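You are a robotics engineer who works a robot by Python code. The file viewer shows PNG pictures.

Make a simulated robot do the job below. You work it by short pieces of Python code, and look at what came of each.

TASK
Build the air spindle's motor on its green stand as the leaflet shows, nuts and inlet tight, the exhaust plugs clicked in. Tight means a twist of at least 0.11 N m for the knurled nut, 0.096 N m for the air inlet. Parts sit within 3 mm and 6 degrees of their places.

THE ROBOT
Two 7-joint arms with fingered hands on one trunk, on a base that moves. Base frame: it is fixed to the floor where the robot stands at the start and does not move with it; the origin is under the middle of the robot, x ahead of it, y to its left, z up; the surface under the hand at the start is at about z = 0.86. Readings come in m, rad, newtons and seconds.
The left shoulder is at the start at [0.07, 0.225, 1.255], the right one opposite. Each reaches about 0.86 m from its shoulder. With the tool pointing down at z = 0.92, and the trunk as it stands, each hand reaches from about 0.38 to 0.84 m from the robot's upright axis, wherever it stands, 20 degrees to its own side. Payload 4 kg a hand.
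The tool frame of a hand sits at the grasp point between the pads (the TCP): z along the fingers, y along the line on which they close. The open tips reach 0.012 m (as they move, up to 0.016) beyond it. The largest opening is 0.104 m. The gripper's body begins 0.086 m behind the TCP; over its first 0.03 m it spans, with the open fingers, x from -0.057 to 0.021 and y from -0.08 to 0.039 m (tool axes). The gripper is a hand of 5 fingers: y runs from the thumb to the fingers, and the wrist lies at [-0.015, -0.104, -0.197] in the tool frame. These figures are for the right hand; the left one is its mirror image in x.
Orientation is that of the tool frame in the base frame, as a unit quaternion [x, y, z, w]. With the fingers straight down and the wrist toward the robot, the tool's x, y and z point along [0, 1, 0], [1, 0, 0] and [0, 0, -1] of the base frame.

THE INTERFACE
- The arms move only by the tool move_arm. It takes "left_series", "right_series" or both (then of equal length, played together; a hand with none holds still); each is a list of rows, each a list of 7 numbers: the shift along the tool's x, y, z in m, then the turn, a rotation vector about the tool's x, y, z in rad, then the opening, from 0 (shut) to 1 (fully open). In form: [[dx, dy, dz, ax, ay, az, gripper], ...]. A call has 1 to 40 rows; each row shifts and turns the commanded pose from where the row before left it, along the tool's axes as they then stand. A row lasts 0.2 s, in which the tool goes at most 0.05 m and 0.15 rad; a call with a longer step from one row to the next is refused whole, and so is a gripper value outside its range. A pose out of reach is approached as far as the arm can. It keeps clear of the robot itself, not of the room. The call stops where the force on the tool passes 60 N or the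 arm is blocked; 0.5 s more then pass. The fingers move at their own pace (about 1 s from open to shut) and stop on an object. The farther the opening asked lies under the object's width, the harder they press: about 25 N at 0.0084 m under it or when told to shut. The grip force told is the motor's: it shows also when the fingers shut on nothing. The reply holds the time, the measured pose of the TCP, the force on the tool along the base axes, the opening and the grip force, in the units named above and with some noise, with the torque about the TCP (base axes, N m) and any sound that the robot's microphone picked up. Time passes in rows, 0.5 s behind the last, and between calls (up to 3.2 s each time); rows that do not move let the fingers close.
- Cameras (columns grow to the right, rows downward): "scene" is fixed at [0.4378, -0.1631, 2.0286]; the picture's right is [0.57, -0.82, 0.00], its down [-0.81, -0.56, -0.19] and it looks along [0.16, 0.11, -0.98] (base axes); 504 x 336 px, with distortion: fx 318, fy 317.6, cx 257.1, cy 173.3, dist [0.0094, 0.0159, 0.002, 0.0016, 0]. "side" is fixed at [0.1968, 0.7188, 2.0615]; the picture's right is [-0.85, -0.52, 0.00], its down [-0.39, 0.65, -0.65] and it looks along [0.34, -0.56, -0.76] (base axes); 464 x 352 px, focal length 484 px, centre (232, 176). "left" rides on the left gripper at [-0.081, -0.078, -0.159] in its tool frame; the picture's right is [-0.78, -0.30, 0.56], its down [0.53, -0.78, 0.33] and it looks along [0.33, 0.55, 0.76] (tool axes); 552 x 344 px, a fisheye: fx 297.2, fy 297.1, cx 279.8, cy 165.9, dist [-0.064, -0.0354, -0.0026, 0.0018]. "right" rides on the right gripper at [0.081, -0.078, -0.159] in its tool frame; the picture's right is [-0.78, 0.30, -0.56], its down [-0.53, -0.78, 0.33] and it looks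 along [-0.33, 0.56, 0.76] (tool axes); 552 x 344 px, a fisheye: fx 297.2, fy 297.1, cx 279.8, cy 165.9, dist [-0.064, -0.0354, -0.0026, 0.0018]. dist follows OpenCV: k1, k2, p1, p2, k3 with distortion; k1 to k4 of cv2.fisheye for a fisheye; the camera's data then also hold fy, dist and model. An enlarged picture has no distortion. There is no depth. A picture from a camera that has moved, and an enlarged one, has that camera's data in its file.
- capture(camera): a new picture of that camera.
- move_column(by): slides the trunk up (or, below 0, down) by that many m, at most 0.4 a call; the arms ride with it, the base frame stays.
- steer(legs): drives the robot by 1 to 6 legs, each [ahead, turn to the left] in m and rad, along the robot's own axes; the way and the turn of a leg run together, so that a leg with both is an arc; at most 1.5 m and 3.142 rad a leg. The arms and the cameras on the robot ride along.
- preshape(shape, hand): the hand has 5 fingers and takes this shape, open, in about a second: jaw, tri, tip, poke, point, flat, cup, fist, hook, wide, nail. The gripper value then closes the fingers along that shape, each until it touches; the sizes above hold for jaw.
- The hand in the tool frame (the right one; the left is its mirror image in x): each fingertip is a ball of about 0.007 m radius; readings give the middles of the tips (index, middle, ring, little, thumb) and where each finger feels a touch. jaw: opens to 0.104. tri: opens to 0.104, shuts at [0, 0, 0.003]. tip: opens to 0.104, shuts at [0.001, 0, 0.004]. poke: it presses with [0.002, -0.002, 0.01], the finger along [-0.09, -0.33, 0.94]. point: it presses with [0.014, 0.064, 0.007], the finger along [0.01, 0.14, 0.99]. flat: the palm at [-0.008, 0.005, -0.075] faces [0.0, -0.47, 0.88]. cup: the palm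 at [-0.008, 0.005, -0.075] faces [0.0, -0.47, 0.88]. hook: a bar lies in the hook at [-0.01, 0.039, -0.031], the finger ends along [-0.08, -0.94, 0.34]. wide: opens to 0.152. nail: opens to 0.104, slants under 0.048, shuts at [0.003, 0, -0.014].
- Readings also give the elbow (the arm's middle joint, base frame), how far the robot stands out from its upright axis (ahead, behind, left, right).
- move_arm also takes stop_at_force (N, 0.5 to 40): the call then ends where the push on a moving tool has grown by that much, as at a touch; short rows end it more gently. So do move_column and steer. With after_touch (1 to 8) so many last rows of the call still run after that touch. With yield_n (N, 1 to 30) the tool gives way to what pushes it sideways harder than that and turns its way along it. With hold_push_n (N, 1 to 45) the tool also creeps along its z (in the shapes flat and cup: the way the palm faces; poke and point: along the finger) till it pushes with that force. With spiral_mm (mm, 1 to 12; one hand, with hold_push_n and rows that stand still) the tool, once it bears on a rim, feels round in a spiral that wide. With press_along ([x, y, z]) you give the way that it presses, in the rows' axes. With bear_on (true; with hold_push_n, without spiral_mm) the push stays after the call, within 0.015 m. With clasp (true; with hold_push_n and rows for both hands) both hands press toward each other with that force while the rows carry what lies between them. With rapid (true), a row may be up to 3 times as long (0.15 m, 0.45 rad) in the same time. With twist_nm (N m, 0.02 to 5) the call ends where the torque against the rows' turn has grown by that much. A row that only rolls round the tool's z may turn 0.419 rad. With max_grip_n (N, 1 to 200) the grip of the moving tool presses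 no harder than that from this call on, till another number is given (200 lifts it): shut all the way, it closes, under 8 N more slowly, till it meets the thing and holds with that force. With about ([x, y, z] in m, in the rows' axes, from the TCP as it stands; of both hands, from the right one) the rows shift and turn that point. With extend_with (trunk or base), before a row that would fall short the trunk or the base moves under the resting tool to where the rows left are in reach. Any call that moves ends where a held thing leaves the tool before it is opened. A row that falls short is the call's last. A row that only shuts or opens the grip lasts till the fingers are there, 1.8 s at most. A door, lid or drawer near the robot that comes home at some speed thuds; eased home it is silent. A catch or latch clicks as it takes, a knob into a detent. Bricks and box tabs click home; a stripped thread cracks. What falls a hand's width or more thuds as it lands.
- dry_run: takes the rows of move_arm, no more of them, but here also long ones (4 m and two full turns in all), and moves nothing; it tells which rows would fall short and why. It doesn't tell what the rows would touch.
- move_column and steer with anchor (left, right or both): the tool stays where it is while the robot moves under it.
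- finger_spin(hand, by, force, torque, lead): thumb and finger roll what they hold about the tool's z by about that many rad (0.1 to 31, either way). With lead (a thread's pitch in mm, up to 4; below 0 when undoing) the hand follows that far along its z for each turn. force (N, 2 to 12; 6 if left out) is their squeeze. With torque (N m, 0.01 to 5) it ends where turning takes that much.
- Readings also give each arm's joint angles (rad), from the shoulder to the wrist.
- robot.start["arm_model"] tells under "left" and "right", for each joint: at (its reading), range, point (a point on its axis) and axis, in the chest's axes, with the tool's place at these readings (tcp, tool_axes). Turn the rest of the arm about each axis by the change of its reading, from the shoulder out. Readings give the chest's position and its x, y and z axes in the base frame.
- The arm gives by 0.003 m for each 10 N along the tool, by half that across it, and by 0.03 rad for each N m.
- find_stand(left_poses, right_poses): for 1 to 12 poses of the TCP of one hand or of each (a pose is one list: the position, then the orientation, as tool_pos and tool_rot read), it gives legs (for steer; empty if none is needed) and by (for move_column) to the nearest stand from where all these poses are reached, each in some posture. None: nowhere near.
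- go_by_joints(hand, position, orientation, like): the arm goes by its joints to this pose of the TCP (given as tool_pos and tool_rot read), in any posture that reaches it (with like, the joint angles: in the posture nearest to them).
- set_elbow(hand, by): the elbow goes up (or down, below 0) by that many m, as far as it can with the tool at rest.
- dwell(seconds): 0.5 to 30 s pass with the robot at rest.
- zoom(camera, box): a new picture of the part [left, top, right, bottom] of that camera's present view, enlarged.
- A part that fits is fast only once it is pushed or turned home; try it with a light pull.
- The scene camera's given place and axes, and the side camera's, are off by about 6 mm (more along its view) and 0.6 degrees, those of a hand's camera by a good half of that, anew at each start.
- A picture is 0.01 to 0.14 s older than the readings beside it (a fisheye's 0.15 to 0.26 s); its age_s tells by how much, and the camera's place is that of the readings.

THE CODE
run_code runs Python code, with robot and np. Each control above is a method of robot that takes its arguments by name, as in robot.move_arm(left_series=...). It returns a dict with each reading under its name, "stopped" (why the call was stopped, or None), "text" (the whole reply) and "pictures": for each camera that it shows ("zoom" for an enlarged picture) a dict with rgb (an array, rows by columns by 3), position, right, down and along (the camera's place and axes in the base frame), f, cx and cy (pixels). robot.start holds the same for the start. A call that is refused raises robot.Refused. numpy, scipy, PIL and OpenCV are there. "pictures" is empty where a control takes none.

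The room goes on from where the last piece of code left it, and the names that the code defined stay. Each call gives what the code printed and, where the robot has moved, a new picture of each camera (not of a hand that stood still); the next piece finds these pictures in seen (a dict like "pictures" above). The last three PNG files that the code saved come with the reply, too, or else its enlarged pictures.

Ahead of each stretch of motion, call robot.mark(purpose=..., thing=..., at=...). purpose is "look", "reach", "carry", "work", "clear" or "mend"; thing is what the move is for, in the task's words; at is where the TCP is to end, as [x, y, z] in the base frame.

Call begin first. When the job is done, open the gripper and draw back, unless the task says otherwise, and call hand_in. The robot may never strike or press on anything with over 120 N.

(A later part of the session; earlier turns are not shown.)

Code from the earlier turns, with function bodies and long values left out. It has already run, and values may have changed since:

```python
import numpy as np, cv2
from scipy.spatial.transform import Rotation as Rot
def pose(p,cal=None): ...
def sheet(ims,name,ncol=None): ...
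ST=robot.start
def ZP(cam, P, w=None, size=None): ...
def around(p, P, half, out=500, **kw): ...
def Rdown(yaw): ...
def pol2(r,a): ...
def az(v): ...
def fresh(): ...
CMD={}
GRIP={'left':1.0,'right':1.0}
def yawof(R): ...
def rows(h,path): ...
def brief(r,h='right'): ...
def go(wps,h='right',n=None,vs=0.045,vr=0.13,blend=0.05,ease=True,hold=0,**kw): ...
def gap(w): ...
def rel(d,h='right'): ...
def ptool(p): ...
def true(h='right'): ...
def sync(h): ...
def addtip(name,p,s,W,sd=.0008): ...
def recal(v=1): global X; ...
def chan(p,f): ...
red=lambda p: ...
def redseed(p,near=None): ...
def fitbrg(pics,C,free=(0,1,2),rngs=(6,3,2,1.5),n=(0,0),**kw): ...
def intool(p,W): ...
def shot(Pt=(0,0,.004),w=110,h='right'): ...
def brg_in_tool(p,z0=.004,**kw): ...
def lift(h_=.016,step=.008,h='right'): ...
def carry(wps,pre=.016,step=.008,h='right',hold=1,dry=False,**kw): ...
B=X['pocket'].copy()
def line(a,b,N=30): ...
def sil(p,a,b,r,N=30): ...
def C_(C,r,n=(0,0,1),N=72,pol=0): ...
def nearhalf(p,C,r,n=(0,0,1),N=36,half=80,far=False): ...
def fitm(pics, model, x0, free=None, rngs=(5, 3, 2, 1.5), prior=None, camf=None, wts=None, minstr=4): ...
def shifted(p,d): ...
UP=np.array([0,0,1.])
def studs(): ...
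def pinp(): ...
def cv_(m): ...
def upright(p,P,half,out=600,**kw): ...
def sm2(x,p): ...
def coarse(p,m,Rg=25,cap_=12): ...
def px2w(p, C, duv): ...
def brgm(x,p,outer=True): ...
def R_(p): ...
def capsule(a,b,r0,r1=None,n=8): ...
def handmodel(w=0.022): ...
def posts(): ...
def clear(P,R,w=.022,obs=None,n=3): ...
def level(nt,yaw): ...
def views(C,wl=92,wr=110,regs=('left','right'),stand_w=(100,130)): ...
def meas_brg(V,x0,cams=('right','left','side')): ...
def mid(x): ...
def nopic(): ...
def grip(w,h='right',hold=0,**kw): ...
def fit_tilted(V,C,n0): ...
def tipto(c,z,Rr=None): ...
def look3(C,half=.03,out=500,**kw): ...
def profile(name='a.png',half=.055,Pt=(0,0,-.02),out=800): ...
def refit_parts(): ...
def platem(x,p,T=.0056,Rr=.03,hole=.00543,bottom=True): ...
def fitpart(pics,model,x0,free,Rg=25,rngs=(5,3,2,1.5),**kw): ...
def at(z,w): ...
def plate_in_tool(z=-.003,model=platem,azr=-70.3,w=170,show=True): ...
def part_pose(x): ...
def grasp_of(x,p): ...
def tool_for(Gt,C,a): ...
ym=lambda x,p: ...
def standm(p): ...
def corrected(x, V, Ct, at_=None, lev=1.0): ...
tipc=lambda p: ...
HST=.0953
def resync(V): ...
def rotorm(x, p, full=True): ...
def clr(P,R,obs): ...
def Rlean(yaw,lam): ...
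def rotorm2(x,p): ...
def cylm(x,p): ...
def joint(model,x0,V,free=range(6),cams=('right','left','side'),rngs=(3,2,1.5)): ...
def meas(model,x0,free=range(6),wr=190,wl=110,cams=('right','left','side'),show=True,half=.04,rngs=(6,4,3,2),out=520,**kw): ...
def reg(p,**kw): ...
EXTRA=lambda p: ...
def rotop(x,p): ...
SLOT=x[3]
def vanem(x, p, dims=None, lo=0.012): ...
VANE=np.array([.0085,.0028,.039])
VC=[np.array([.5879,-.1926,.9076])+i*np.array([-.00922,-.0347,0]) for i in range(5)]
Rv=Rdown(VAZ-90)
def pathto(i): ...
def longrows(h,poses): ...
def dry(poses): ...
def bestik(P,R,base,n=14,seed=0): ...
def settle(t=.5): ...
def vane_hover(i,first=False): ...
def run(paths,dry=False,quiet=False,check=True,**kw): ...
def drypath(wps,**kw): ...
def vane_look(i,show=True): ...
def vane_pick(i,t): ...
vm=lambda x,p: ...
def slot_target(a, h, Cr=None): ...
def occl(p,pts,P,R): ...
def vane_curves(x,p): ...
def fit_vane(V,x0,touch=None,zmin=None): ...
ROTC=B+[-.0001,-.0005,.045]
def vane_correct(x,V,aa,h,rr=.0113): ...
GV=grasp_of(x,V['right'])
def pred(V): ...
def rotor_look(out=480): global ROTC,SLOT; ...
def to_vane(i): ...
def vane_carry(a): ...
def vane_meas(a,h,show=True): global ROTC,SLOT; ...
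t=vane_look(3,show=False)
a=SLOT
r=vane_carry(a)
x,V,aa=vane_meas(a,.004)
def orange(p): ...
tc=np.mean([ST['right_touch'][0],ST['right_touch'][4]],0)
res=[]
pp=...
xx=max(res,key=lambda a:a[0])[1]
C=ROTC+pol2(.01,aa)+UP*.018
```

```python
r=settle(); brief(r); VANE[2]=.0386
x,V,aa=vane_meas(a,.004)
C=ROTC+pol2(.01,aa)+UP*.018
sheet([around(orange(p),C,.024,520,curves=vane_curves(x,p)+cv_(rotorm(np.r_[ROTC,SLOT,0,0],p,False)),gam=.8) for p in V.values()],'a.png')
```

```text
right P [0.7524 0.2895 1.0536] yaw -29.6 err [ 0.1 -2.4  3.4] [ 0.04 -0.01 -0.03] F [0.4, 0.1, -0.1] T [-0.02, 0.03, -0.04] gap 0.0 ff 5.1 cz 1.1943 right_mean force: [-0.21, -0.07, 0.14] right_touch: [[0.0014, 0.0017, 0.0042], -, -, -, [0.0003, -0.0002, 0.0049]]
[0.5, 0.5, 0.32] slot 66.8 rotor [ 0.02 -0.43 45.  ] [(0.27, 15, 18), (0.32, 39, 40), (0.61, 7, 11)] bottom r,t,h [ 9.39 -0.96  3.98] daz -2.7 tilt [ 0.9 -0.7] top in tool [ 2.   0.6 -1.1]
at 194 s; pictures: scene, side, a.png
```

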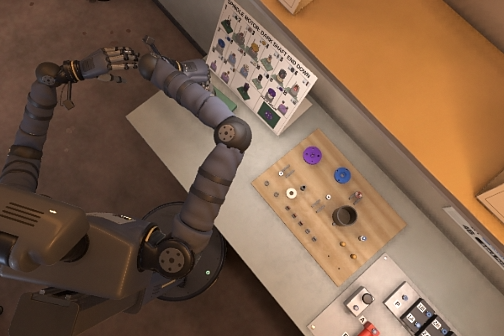

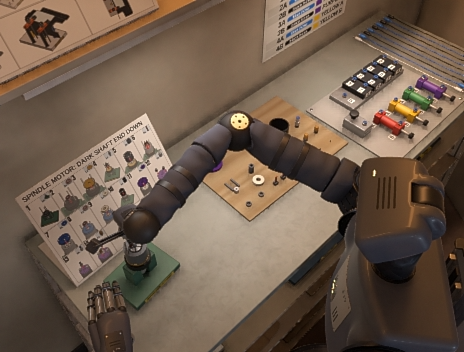

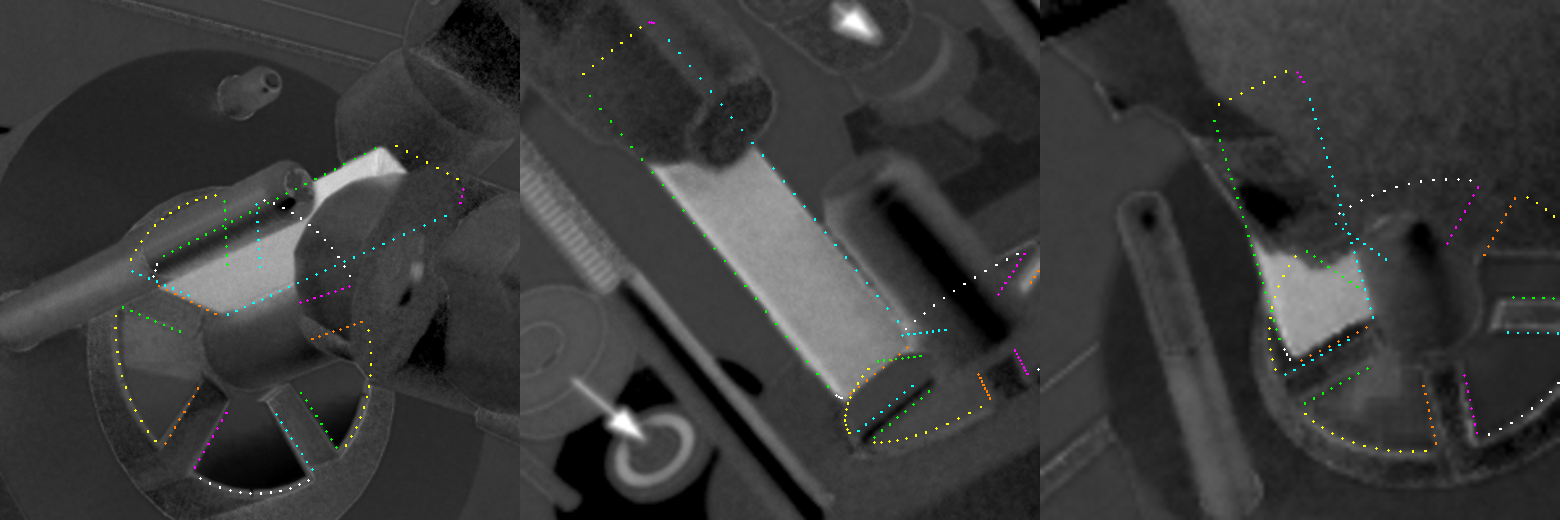

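```python
_fv=fit_vane
def fit_vane(V,x0,touch=None,zmin=None):
    x,q,m,pp=_fv(V,x0,touch,zmin); P,R=ptool(V['right']); p2=[]
    for p in pp: o=dict(V[p['cam']]); o['sg']=p['sg']; p2.append(o)
    def pri(x):
        n=np.r_[x[4:6],1.];n/=np.linalg.norm(n); c=R.T@(x[:3]-n*.004-P); return np.array([(c[1]-touch[1])/.0008,(c[0]-touch[0])/.002,(c[2]-.0037)/.002])
    x,q=fitm(p2,m,x,rngs=(2.5,2,1.5),prior=pri,minstr=5); return x,q,m,p2
x,V,aa=vane_meas(a,.004,show=False)
resync(V); GV=grasp_of(x,V['right'])
r=go([vane_correct(x,V,aa,.0018)],n=2,hold=3)
x,V,aa=vane_meas(a,.0018)
```

```text
[0.57, 0.49, 0.27] slot 66.8 rotor [ 0.04 -0.45 45.  ] [(0.14, 16, 18), (0.18, 32, 37), (0.72, 4, 13)] bottom r,t,h [ 9.52 -1.    3.8 ] daz 2.3 tilt [ 1.1 -1. ] top in tool [ 2.   0.8 -0.9]
right P [0.7517 0.2928 1.0524] yaw -31.9 err [-0.1  1.   3. ] [ 0.04 -0.31  0.01] F [0.0, 0.6, 0.4] T [0.01, 0.0, -0.01] gap 0.0 ff 5.3 cz 1.1943 right_mean force: [-0.31, -0.38, 0.15] right_touch: [[0.002, 0.0019, 0.0045], -, -, -, [0.0006, -0.0007, 0.0038]] right joints allow a turn about the tool's z of: [1.222, -3.316]
[0.48, 0.39, 0.22] slot 66.2 rotor [-0.   -0.63 45.  ] [(0.11, 9, 12), (0.28, 38, 41), (0.53, 2, 3)] bottom r,t,h [12.59 -0.17  2.45] daz 2.7 tilt [-0.6  0.4] top in tool [1.8 0.6 0.1]
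at 195 s; pictures: scene, right, side, a.png
```

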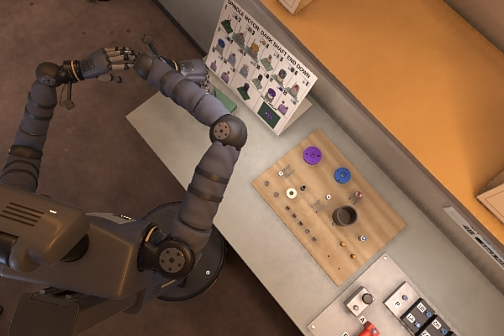

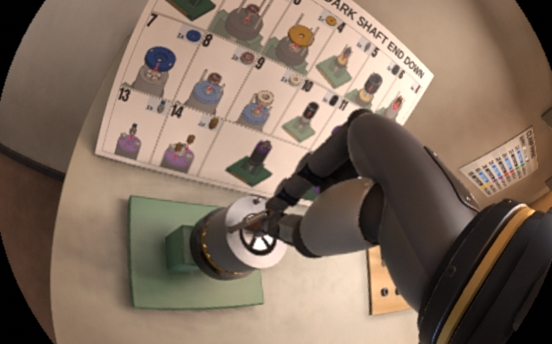

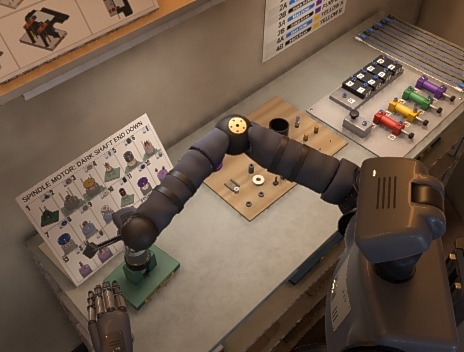

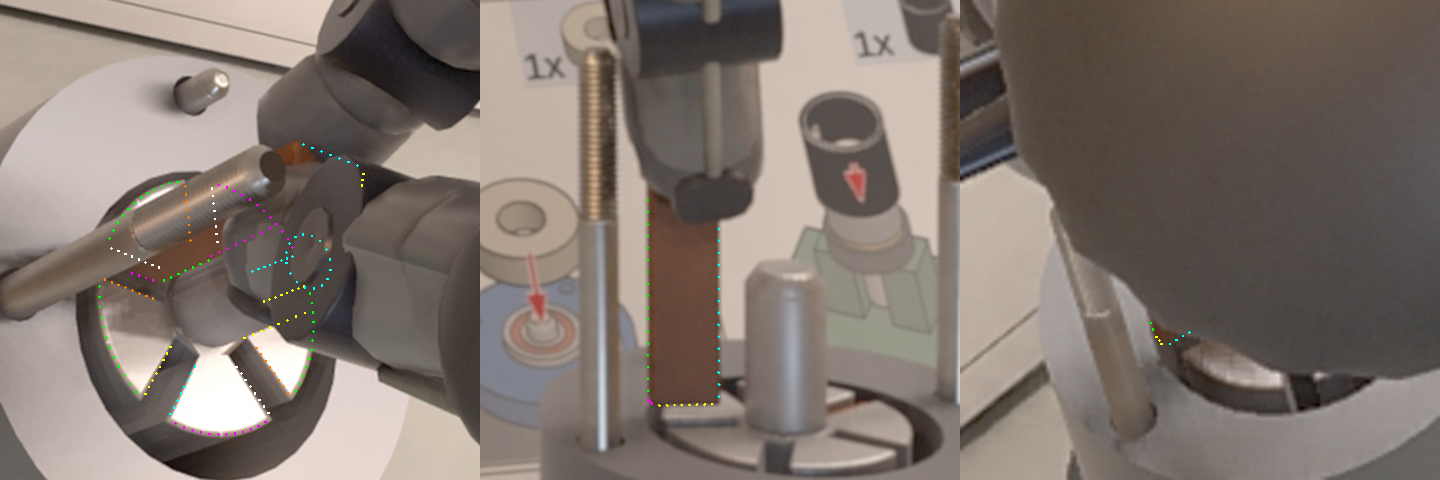

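```python
C=ROTC+pol2(.011,aa)+UP*.001
sheet([around(V['right'],C,.009,520,gam=.7),around(orange(V['right']),C,.009,520,curves=vane_curves(x,V['right'])[4:5]+cv_(rotorm(np.r_[ROTC,SLOT,0,0],V['right'],False))[:2],gam=.8)],'a.png')
```

```text
at 195 s; pictures: a.png
```

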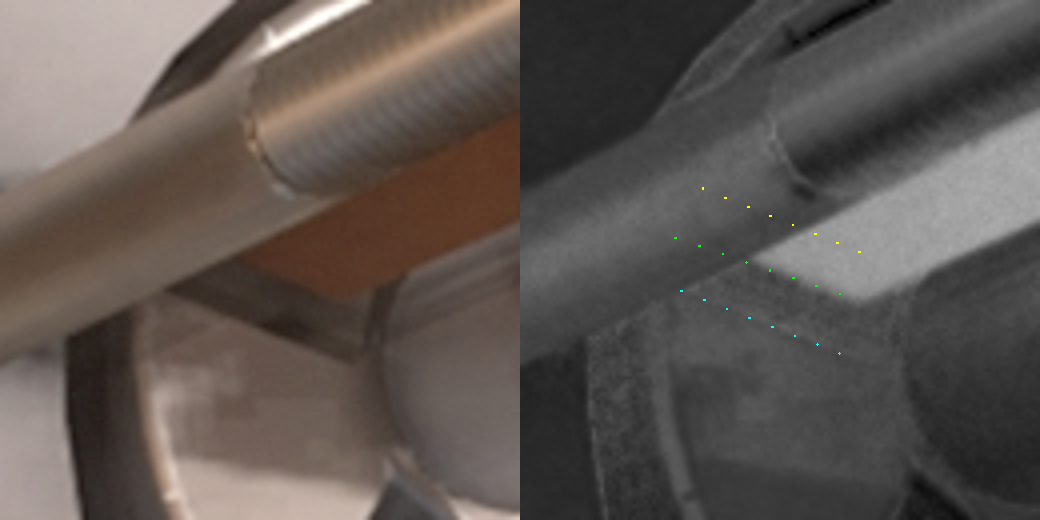

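```python
import inspect
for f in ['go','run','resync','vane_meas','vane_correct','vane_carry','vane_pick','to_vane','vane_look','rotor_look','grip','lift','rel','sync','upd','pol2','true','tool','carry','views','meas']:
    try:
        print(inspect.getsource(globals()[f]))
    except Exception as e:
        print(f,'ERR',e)
print(x,aa,SLOT,ROTC,B,CMD,GRIP)
```

```text
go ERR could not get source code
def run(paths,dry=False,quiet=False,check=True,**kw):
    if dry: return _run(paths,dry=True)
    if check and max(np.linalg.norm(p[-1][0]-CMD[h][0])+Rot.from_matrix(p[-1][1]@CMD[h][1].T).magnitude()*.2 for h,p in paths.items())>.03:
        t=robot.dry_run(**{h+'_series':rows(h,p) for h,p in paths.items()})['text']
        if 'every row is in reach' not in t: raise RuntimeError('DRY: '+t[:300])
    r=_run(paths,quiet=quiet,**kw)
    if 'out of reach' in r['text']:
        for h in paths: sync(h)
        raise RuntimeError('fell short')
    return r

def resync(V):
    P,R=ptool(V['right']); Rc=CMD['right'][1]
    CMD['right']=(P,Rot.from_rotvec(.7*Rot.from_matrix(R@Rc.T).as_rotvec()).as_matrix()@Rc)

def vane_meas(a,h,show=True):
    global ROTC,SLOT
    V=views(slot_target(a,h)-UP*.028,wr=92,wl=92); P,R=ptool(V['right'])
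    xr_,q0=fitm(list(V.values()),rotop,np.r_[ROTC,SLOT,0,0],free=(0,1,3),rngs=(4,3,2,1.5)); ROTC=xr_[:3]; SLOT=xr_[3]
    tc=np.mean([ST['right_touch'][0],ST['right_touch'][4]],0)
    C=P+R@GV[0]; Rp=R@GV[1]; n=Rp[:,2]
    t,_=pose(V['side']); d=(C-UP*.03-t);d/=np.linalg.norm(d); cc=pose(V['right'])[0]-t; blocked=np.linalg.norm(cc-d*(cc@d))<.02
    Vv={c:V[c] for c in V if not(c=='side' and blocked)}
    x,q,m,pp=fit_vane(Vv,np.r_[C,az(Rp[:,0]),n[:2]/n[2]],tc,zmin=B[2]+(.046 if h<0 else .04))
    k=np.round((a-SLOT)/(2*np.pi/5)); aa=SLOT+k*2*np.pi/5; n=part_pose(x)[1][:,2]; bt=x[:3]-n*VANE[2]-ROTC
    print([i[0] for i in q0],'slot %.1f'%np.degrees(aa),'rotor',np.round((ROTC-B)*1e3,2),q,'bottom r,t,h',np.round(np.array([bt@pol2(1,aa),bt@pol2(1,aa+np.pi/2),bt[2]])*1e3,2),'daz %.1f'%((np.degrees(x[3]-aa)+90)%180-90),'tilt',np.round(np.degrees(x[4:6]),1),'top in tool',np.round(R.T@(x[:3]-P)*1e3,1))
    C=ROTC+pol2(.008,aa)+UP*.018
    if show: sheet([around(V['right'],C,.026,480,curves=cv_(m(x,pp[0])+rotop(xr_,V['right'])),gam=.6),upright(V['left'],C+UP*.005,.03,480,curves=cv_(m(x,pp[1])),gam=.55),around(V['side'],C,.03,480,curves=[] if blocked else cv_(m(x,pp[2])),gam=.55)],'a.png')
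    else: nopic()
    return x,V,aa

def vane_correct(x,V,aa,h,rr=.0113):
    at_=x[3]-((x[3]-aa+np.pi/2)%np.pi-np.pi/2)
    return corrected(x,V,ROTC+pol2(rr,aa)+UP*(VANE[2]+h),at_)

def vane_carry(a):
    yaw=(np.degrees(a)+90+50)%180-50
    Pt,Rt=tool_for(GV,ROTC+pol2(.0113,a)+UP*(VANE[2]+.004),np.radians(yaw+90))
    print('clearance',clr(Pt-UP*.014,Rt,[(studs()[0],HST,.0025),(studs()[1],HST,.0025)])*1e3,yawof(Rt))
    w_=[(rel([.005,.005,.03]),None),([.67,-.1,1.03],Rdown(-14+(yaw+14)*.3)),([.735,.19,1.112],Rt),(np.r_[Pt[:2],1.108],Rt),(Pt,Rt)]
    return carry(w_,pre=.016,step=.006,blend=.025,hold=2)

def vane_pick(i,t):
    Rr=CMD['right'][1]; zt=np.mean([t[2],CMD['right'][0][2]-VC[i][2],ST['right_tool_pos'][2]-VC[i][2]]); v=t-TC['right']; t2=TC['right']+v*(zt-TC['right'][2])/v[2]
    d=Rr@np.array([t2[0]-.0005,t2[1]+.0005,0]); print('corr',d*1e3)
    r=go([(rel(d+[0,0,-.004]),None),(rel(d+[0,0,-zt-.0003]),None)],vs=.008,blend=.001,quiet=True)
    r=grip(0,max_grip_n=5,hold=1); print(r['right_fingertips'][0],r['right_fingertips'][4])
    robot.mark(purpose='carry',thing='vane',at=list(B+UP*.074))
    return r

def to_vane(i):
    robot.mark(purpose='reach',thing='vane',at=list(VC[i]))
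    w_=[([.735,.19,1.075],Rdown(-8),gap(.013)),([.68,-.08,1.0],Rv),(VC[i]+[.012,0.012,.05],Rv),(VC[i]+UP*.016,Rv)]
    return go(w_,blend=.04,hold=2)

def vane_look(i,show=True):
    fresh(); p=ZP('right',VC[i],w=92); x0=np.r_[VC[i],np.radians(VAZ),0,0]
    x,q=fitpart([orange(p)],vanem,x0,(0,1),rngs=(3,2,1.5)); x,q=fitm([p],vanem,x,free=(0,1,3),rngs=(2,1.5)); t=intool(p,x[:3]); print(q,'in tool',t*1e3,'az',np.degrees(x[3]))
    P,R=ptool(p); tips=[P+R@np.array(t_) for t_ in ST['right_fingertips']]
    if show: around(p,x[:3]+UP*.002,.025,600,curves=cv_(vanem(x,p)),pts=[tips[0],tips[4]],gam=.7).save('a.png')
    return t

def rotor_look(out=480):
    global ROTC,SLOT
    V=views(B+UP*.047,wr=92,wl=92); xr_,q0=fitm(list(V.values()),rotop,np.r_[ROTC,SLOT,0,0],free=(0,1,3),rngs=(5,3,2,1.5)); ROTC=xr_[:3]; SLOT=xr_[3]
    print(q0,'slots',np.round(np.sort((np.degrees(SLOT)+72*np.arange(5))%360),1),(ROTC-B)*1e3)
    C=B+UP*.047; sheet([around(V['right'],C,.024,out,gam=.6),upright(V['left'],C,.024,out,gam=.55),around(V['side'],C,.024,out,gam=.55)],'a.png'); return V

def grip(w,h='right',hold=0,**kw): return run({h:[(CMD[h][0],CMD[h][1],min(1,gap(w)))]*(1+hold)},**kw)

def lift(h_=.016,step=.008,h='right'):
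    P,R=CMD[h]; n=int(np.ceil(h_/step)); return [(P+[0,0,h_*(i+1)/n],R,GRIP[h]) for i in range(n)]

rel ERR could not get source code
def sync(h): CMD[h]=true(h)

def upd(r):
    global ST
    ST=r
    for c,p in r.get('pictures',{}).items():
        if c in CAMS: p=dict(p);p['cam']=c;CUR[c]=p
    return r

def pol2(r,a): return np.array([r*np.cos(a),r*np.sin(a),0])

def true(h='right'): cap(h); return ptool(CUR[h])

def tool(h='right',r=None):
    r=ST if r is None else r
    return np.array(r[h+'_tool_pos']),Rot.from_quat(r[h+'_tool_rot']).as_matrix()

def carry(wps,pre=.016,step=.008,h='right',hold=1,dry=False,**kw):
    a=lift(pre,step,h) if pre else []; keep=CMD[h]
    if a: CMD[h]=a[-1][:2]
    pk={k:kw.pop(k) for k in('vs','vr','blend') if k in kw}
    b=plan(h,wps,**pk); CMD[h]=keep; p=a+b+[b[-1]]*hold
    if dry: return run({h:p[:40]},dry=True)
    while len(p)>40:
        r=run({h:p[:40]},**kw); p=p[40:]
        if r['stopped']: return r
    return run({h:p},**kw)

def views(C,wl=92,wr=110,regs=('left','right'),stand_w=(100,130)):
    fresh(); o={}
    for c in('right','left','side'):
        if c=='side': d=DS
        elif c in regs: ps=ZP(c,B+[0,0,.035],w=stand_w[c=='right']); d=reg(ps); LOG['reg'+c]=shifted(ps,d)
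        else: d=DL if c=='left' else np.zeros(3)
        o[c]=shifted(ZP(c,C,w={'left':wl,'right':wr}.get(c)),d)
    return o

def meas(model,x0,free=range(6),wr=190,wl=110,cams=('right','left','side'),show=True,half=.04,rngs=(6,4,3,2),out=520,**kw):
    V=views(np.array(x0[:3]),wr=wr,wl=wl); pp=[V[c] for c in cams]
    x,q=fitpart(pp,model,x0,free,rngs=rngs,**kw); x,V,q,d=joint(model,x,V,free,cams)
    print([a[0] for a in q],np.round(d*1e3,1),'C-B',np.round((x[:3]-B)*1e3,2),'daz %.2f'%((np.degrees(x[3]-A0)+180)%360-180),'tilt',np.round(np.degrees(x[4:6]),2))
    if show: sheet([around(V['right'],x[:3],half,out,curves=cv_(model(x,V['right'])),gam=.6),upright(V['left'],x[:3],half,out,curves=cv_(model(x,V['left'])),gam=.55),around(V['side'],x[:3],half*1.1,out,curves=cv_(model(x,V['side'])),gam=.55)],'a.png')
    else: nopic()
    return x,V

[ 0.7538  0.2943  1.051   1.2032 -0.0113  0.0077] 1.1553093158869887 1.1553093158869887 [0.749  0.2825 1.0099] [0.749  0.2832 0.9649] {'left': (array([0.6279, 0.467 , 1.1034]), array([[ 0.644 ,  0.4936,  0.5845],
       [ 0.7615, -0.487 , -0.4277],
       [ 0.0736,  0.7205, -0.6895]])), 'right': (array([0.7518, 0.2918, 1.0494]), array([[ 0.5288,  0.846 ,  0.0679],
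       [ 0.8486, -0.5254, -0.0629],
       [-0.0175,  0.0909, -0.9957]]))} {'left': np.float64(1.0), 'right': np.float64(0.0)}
at 195 s; pictures: none, as the robot has not moved
```

```python
resync(V)
x2=x.copy(); x2[3]=aa+np.radians(.7)
Pc,Rc=vane_correct(x2,V,aa,.0008,rr=.0111)
print((Pc-CMD['right'][0])*1e3, np.degrees(Rot.from_matrix(Rc@CMD['right'][1].T).as_rotvec()))
robot.mark(purpose='carry',thing='vane',at=list(Pc-UP*.0115))
r=go([(Pc,Rc),(Pc-UP*.0115,Rc)],vs=.002,blend=.0002,ease=False,stop_at_force=2.5,hold=1)
print(r['stopped'])
x,V,aa=vane_meas(aa,-.0105)
```

```text
[-0.3359 -1.5771 -1.6402] [ 0.4457  0.6469 -0.699 ]
right P [0.7518 0.2927 1.0391] yaw -32.2 err [-0.1  1.2  1.2] [0.09 0.24 0.32] F [-1.0, 0.1, 0.5] T [-0.01, 0.0, 0.01] gap 0.0 ff 4.8 cz 1.196 right_touch: [[0.0011, 0.002, 0.0042], -, -, -, [0.0012, -0.0007, 0.0036]] right joints allow a turn about the tool's z of: [1.222, -3.491]
None
Traceback (most recent call last):
  File "code100", line 8, in <module>
    x,V,aa=vane_meas(aa,-.0105)
           ~~~~~~~~~^^^^^^^^^^^
  File "code94", line 21, in vane_meas
    x,q,m,pp=fit_vane(Vv,np.r_[C,az(Rp[:,0]),n[:2]/n[2]],tc,zmin=B[2]+(.046 if h<0 else .04))
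             ~~~~~~~~^^^^^^^^^^^^^^^^^^^^^^^^^^^^^^^^^^^^^^^^^^^^^^^^^^^^^^^^^^^^^^^^^^^^^^^^
  File "code97", line 4, in fit_vane
    x,q,m,pp=_fv(V,x0,touch,zmin); P,R=ptool(V['right']); p2=[]
             ~~~^^^^^^^^^^^^^^^^^
  File "code89", line 34, in fit_vane
    m=mk(x); C0,e=tri([(p,*(proj(p,x[:3])+coarse(p,m(x,p),14 if p['cam']!='side' else 6,cap_=25))) for p in pp])
                                          ~~~~~~^^^^^^^^^^^^^^^^^^^^^^^^^^^^^^^^^^^^^^^^^^^^^^^^
ValueError: need at least one array to concatenate
at 197 s; pictures: scene, right, side, 822_zoom.png, 823_zoom.png, 824_zoom.png
```

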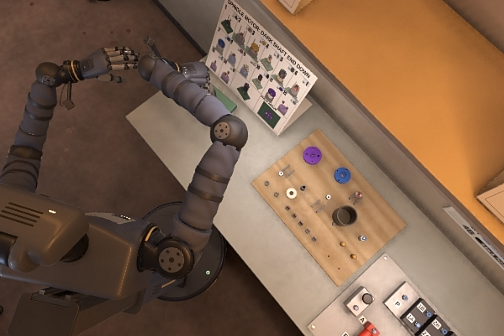

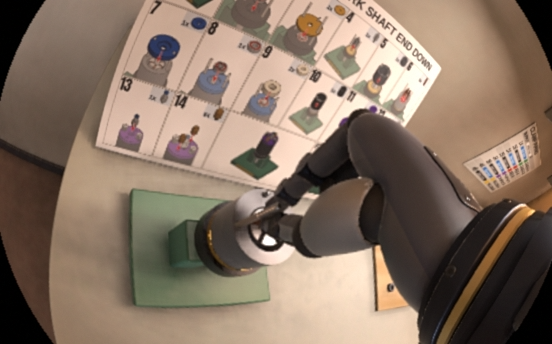

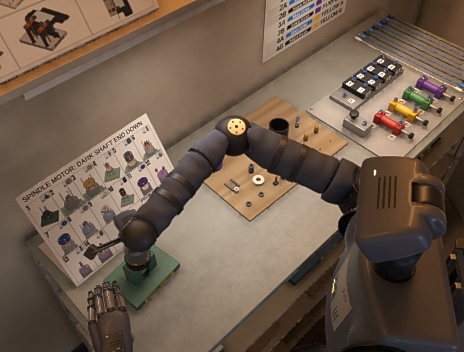

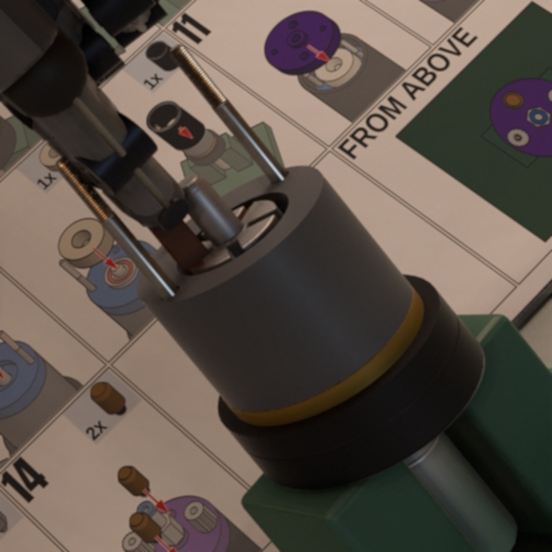

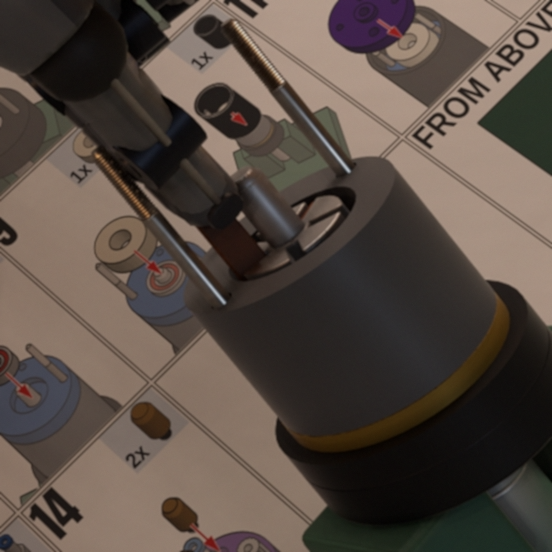

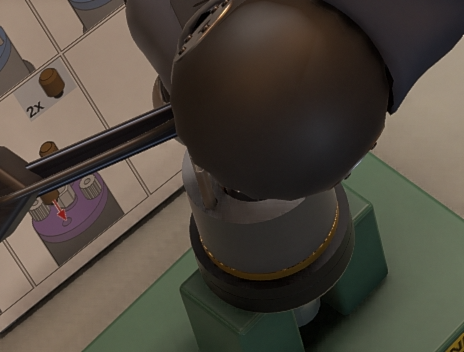

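```python
V=views(B+UP*.055,wr=92,wl=92); P,R=ptool(V['right']); print((P-B)*1e3,(CMD['right'][0]-B)*1e3,yawof(R), (P+R@GV[0]-ROTC)*1e3)
C=B+UP*.057+pol2(.008,aa)
sheet([around(V['right'],C,.026,620,gam=.6),upright(V['left'],C,.03,620,gam=.55)],'a.png')
```

```text
[ 2.7976  8.6502 71.2667] [ 2.9394  8.3219 72.9821] -32.30167300327203 [ 5.1655 10.2056 27.1632]
at 197 s; pictures: a.png
```

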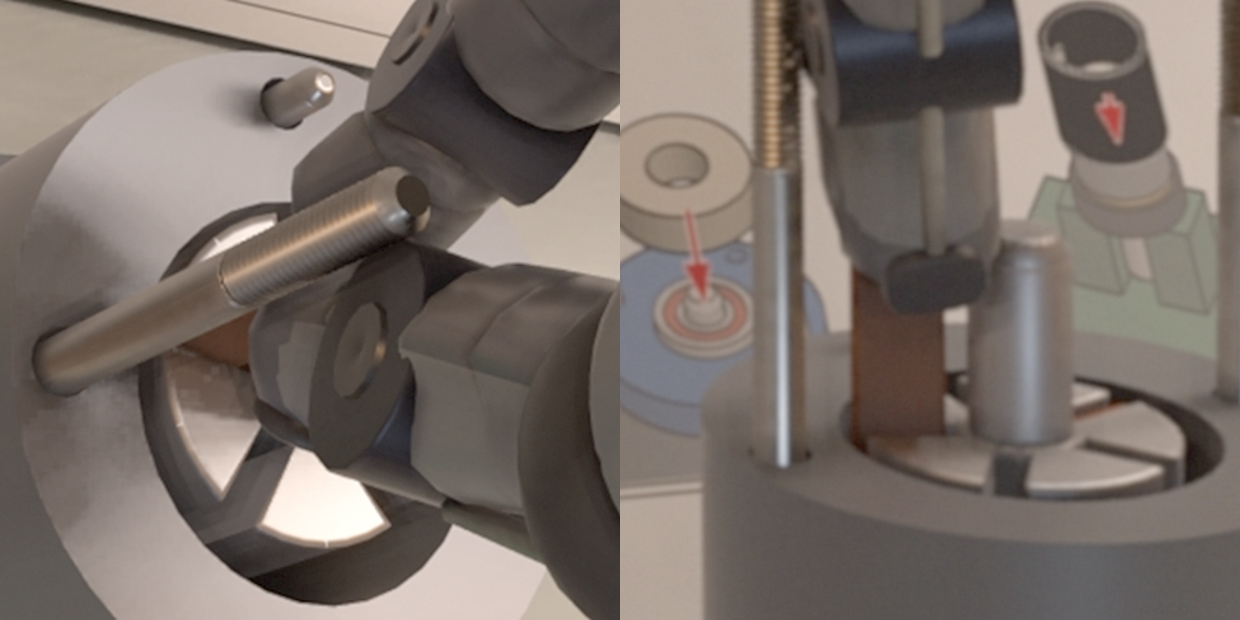

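```python
def swing_path(dA,n,inward=0.):
    P,R=CMD['right']; c=np.r_[ROTC[:2],P[2]]; out=[]
    for k in range(1,n+1):
        Q=Rot.from_rotvec([0,0,dA*k/n]).as_matrix(); d=P-c; u=pol2(1,aa)
        out.append((c+Q@(d-u*inward*k/n),Q@R,GRIP['right']))
    return out
CMD['right']=(np.r_[P[:2],CMD['right'][0][2]]*.6+CMD['right'][0]*.4,CMD['right'][1])
sp=swing_path(np.radians(36),9,.0004)
obs=[(studs()[0],HST,.0025),(studs()[1],HST,.0025)]
for p in sp: print(np.round(clr(p[0]-UP*.0017,p[1],obs)*1e3,1),end=' ')
print(robot.dry_run(right_series=rows('right',sp))['text'][:200])
```

```text
4.4 5.3 6.2 7.1 8.0 8.5 7.8 7.2 6.5 every row is in reach
right fingertips at the last pose, as now bent (base frame): [[0.751, 0.294, 1.035], [0.738, 0.284, 1.096], [0.737, 0.267, 1.103], [0.736, 0.256, 1.108], [0.739, 0.293, 1.036]]
at 197 s; pictures: scene, side
```

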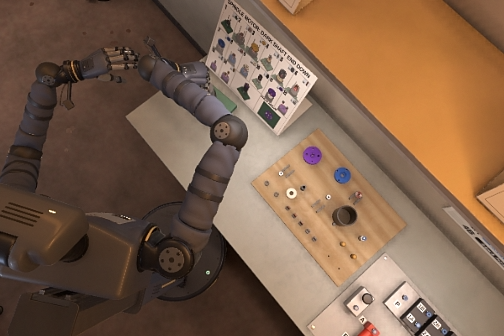

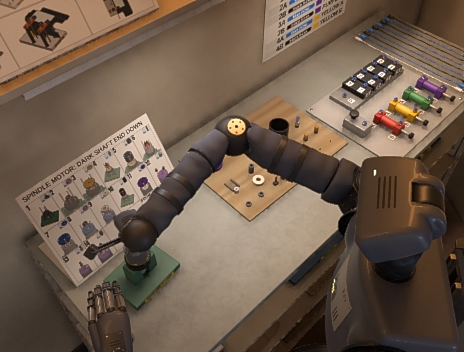

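```python
robot.mark(purpose='work',thing='vane (turn the rotor to the next slot)',at=list(sp[-1][0]))
r=run({'right':sp+[sp[-1]]*2},stop_at_force=4)
SLOT+=np.radians(36); aa+=np.radians(36)
V=rotor_look(560); P,R=ptool(V['right']); d=P+R@GV[0]-ROTC; print(d*1e3,np.hypot(*d[:2])*1e3,np.degrees(az(d)))
```

```text
right P [0.7466 0.2926 1.0376] yaw 3.4 err [ 0.5  0.9 -0.3] [-0.05  0.05 -0.07] F [0.7, 0.7, 0.8] T [0.0, 0.0, -0.02] gap 0.0 ff 4.9 cz 1.1955 right_mean force: [0.08, 0.06, -0.23] right_touch: [[0.0019, 0.0021, 0.0047], -, -, -, [0.0007, -0.0011, 0.0034]] right joints allow a turn about the tool's z of: [2.094, -2.967]
[(0.47, 22, 35), (0.57, 30, 51), (0.58, 24, 35)] slots [ 31.8 103.8 175.8 247.8 319.8] [-1.0005  0.1449 45.    ]
[-1.054  11.0226 27.6976] 11.072921098349772 95.46208931187344
at 200 s; pictures: scene, right, side, a.png
```

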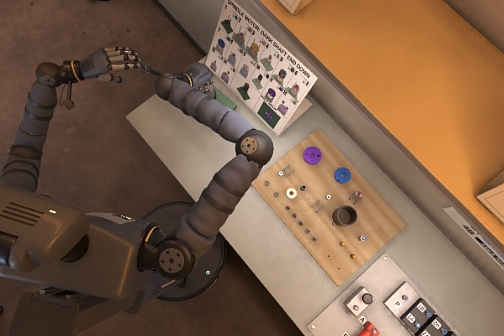

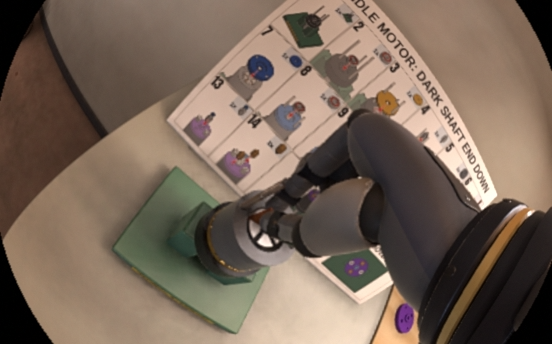

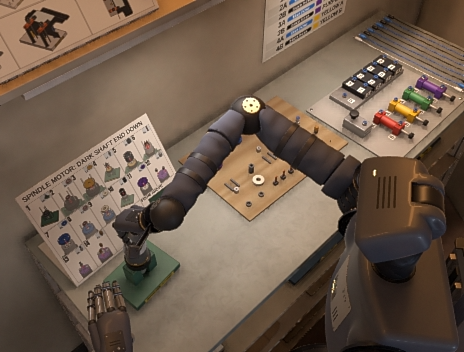

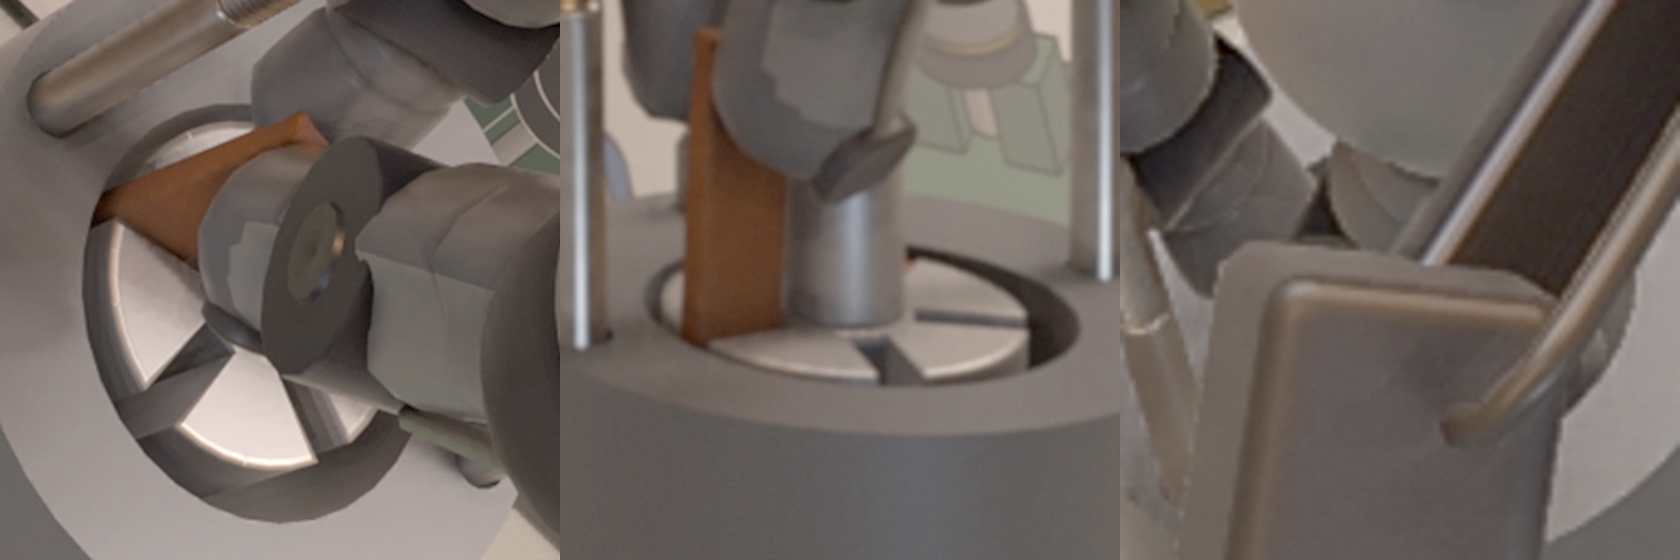

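```python
aa=np.radians(103.8)
robot.mark(purpose='carry',thing='vane',at=list(CMD['right'][0]-pol2(.0012,aa)))
r=go([(rel(-pol2(.0013,aa)-UP*.002),None)],n=2,hold=1,stop_at_force=2.5)
robot.mark(purpose='clear',thing='vane',at=list(rel([0,0,.042])))
r=grip(.009,hold=1)
r=go([(rel([0,0,.042]),None)],hold=2)
V=rotor_look(560)
```

```text
right P [0.7456 0.2908 1.0374] yaw 3.4 err [-0.8  0.4  1.5] [ 0.2  -0.02 -0.15] F [0.0, -0.3, -0.1] T [0.01, -0.05, 0.02] gap 0.0 ff 4.9 cz 1.1955 right_touch: [[0.0015, 0.0019, 0.0048], -, -, -, [0.0006, -0.0008, 0.0036]] right joints allow a turn about the tool's z of: [2.094, -2.967]
right P [0.7455 0.2909 1.0371] yaw 3.4 err [-0.9  0.5  1.2] [-0.05  0.06 -0.16] F [-0.2, -0.4, 0.2] T [0.01, -0.02, 0.01] gap 0.0087 ff 0.0 cz 1.1955 right_mean force: [0.15, -0.2, 0.07] right joints allow a turn about the tool's z of: [2.094, -2.967]
right P [0.7464 0.2919 1.0779] yaw 3.4 err [-0.   1.5 -0. ] [-0.05  0.06 -0.16] F [0.0, -0.2, 0.0] T [0.02, 0.02, 0.0] gap 0.0087 ff 0.0 cz 1.1954 right_mean force: [-0.3, -0.5, 0.29] right joints allow a turn about the tool's z of: [1.92, -2.793]
[(0.38, 66, 85), (0.57, 70, 101), (0.3, 52, 62)] slots [ 36.5 108.5 180.5 252.5 324.5] [-0.4197  0.6081 45.    ]
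at 203 s; pictures: scene, right, side, a.png
```

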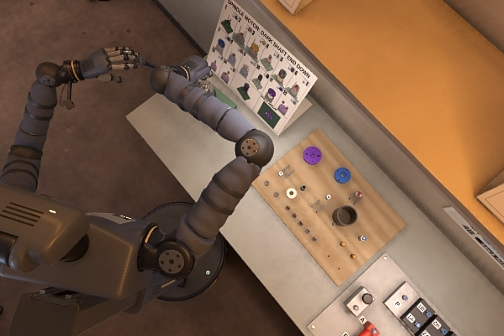

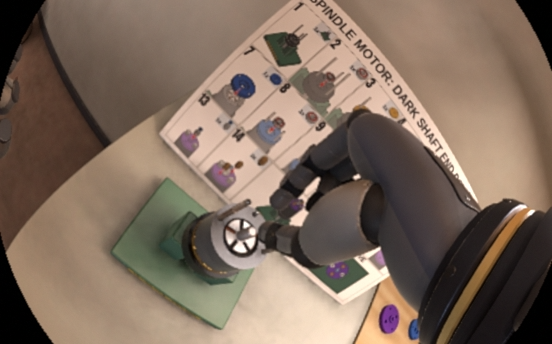

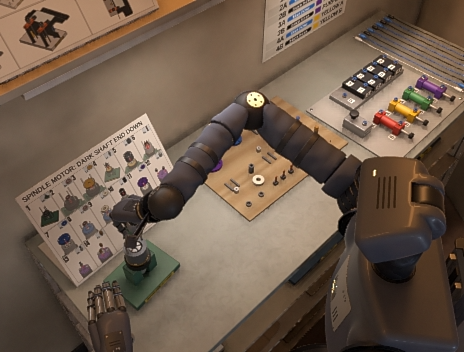

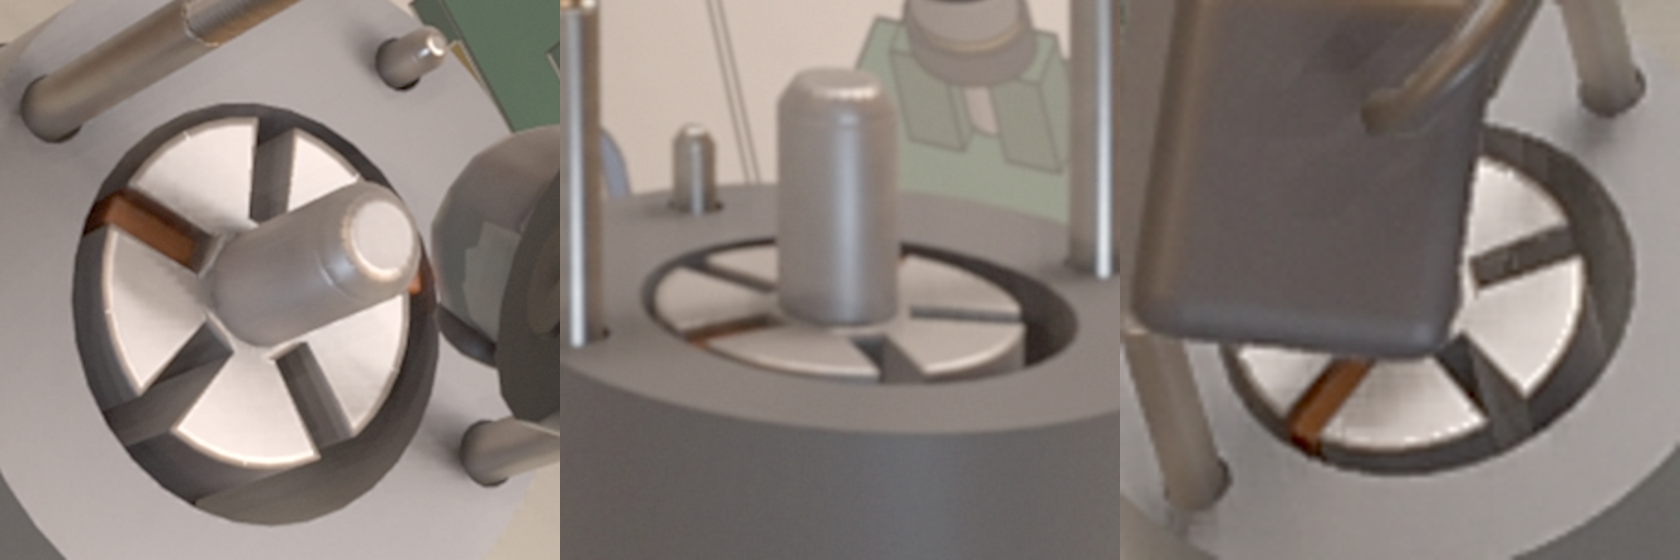

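```python
print(aa,SLOT,GV)
resync(V); r=to_vane(2); t=vane_look(2,show=True)
```

```text
1.811651763570114 1.8937050483491138 (array([ 0.002 ,  0.0008, -0.0009]), array([[ 0.9881, -0.1525, -0.018 ],
       [-0.1503, -0.9844,  0.0913],
       [-0.0317, -0.0875, -0.9957]]))
right P [ 0.5718 -0.2663  0.9252] yaw -14.2 err [ 2.3 -4.3  1.6] [-0.03  0.41  0.48] F [-0.8, 0.4, -0.5] T [0.04, 0.04, 0.0] gap 0.0121 ff 0.1 cz 1.1969 right_mean force: [0.32, -0.05, -0.21] right joints allow a turn about the tool's z of: [2.094, -3.665]
[(0.13, 29, 31)] in tool [ 2.9478 -4.0264 16.0885] az 74.12794962425669
at 207 s; pictures: scene, right, side, a.png
```

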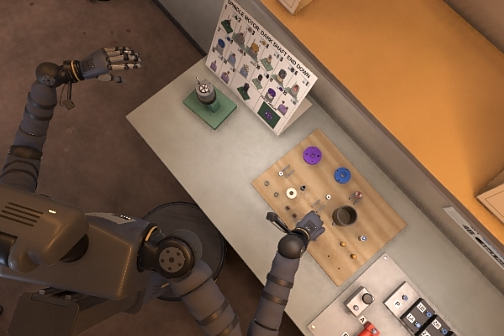

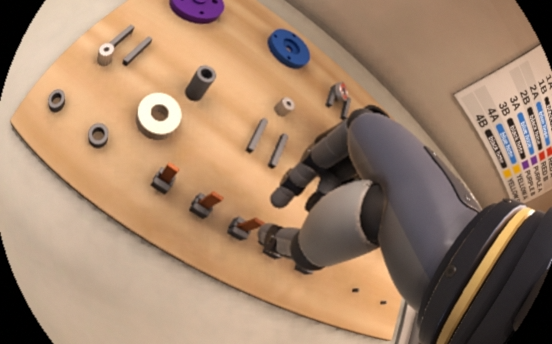

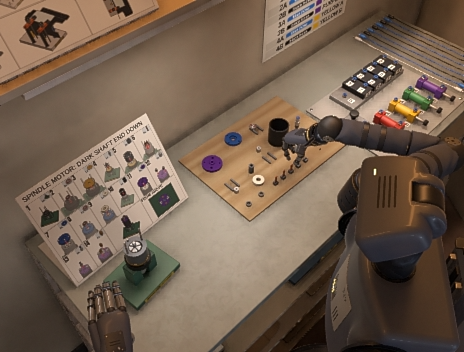

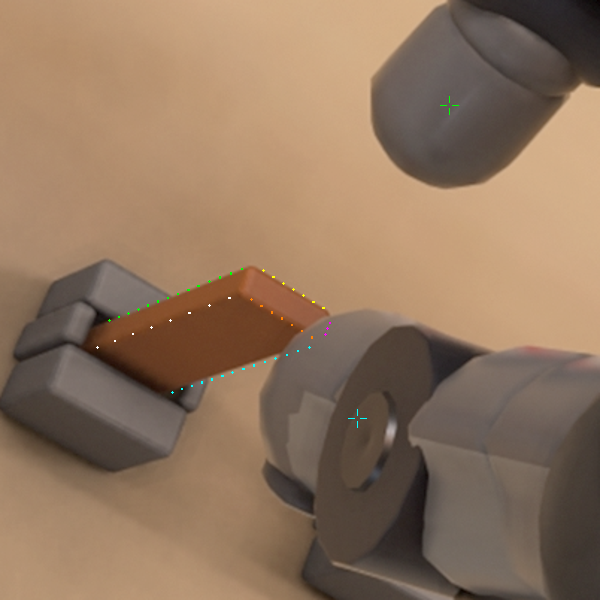

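```python
r=vane_pick(2,t)
if abs(r['right_fingertips'][0][1]-r['right_fingertips'][4][1])>.0150:
    sync('right'); print(CMD['right'][0]-VC[2], yawof(CMD['right'][1]))
    a=np.radians(252.5); r=vane_carry(a); x,V,aa=vane_meas(a,.004)
```

```text
corr [-2.6488  3.0071  0.    ]
right P [ 0.5694 -0.2593  0.9083] yaw -14.4 err [ 2.6 -0.3  1.6] [-0.03  0.41  0.32] F [-0.2, 0.0, 0.6] T [0.0, 0.01, -0.01] gap 0.0 ff 5.1 cz 1.1947 right_mean force: [-0.04, 0.13, 0.22] right_touch: [[0.0009, 0.0032, 0.0046], -, -, -, [-0.0003, -0.0001, 0.0029]] right joints allow a turn about the tool's z of: [2.094, -3.665]
[0.0011, 0.0072, 0.0031] [0.0001, -0.0056, 0.0028]
at 209 s; pictures: scene, right, side
```

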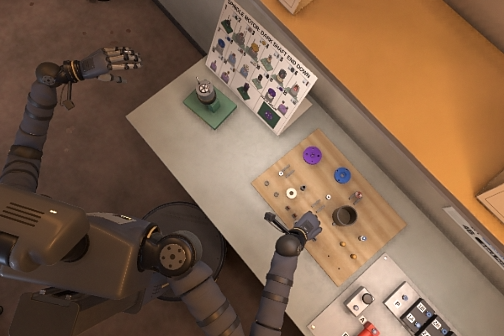

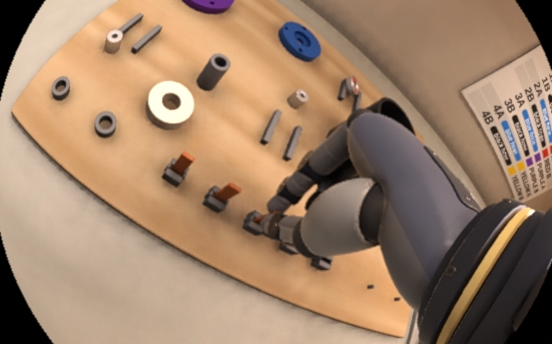

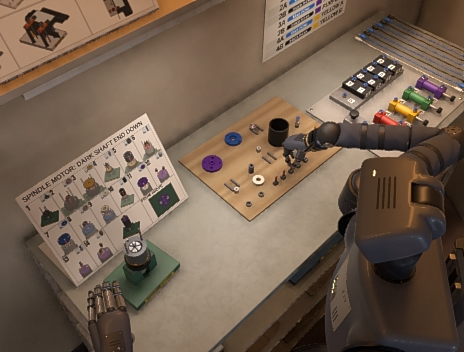

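```python
fresh(); p=ZP('right',VC[2]-UP*.01,w=92); ps=ZP('side',VC[2]-UP*.01)
sheet([around(p,VC[2]-UP*.01,.025,560,gam=.7),around(ps,VC[2]-UP*.005,.03,560,gam=.7)],'a.png')
for i in range(3):
    P,R=true('right'); print(P-VC[2],yawof(R),np.degrees(Rot.from_matrix(R@CMD['right'][1].T).as_rotvec()))
```

```text
[0.0019 0.0013 0.0002] -14.224671851910351 [-0.1263  0.2918  0.4758]
[0.0019 0.0013 0.0002] -14.224671851910351 [-0.1263  0.2918  0.4758]
[0.0019 0.0013 0.0002] -14.224671851910351 [-0.1263  0.2918  0.4758]
at 209 s; pictures: a.png
```

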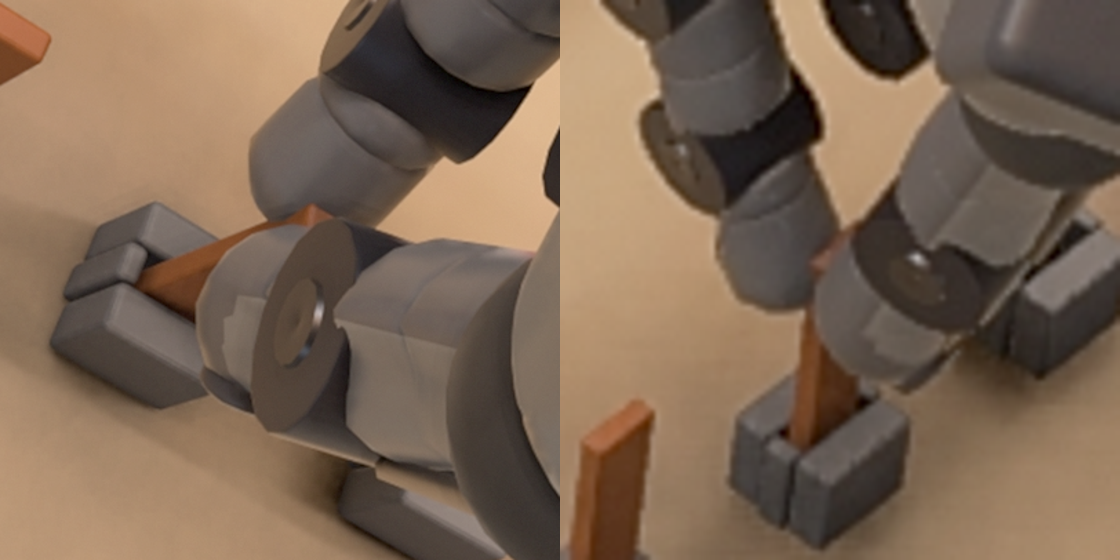

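```python
sync('right')
a=np.radians(252.5); r=vane_carry(a); x,V,aa=vane_meas(a,.004)
```

```text
clearance 1.1065934514074414 -26.178971648439475
right P [0.7419 0.2703 1.0553] yaw -26.3 err [-1.7 -1.2  3.7] [ 0.21 -0.21 -0.1 ] F [-0.4, -0.4, -0.2] T [-0.01, -0.01, 0.03] gap 0.0 ff 4.8 cz 1.1959 right_mean force: [0.15, 0.18, -0.58] right_touch: [[0.0013, 0.0032, 0.004], -, -, -, [0.0005, 0.0, 0.0029]] right joints allow a turn about the tool's z of: [1.571, -3.491]
[0.31, 0.58, 0.36] slot 252.9 rotor [-0.56  0.58 45.  ] [(0.23, 12, 15), (0.27, 4, 5), (0.32, 10, 11)] bottom r,t,h [ 8.4  -0.95  7.12] daz 5.7 tilt [ -3.1 -11.8] top in tool [-2.9  2.3 -0.3]
at 214 s; pictures: scene, right, side, a.png
```

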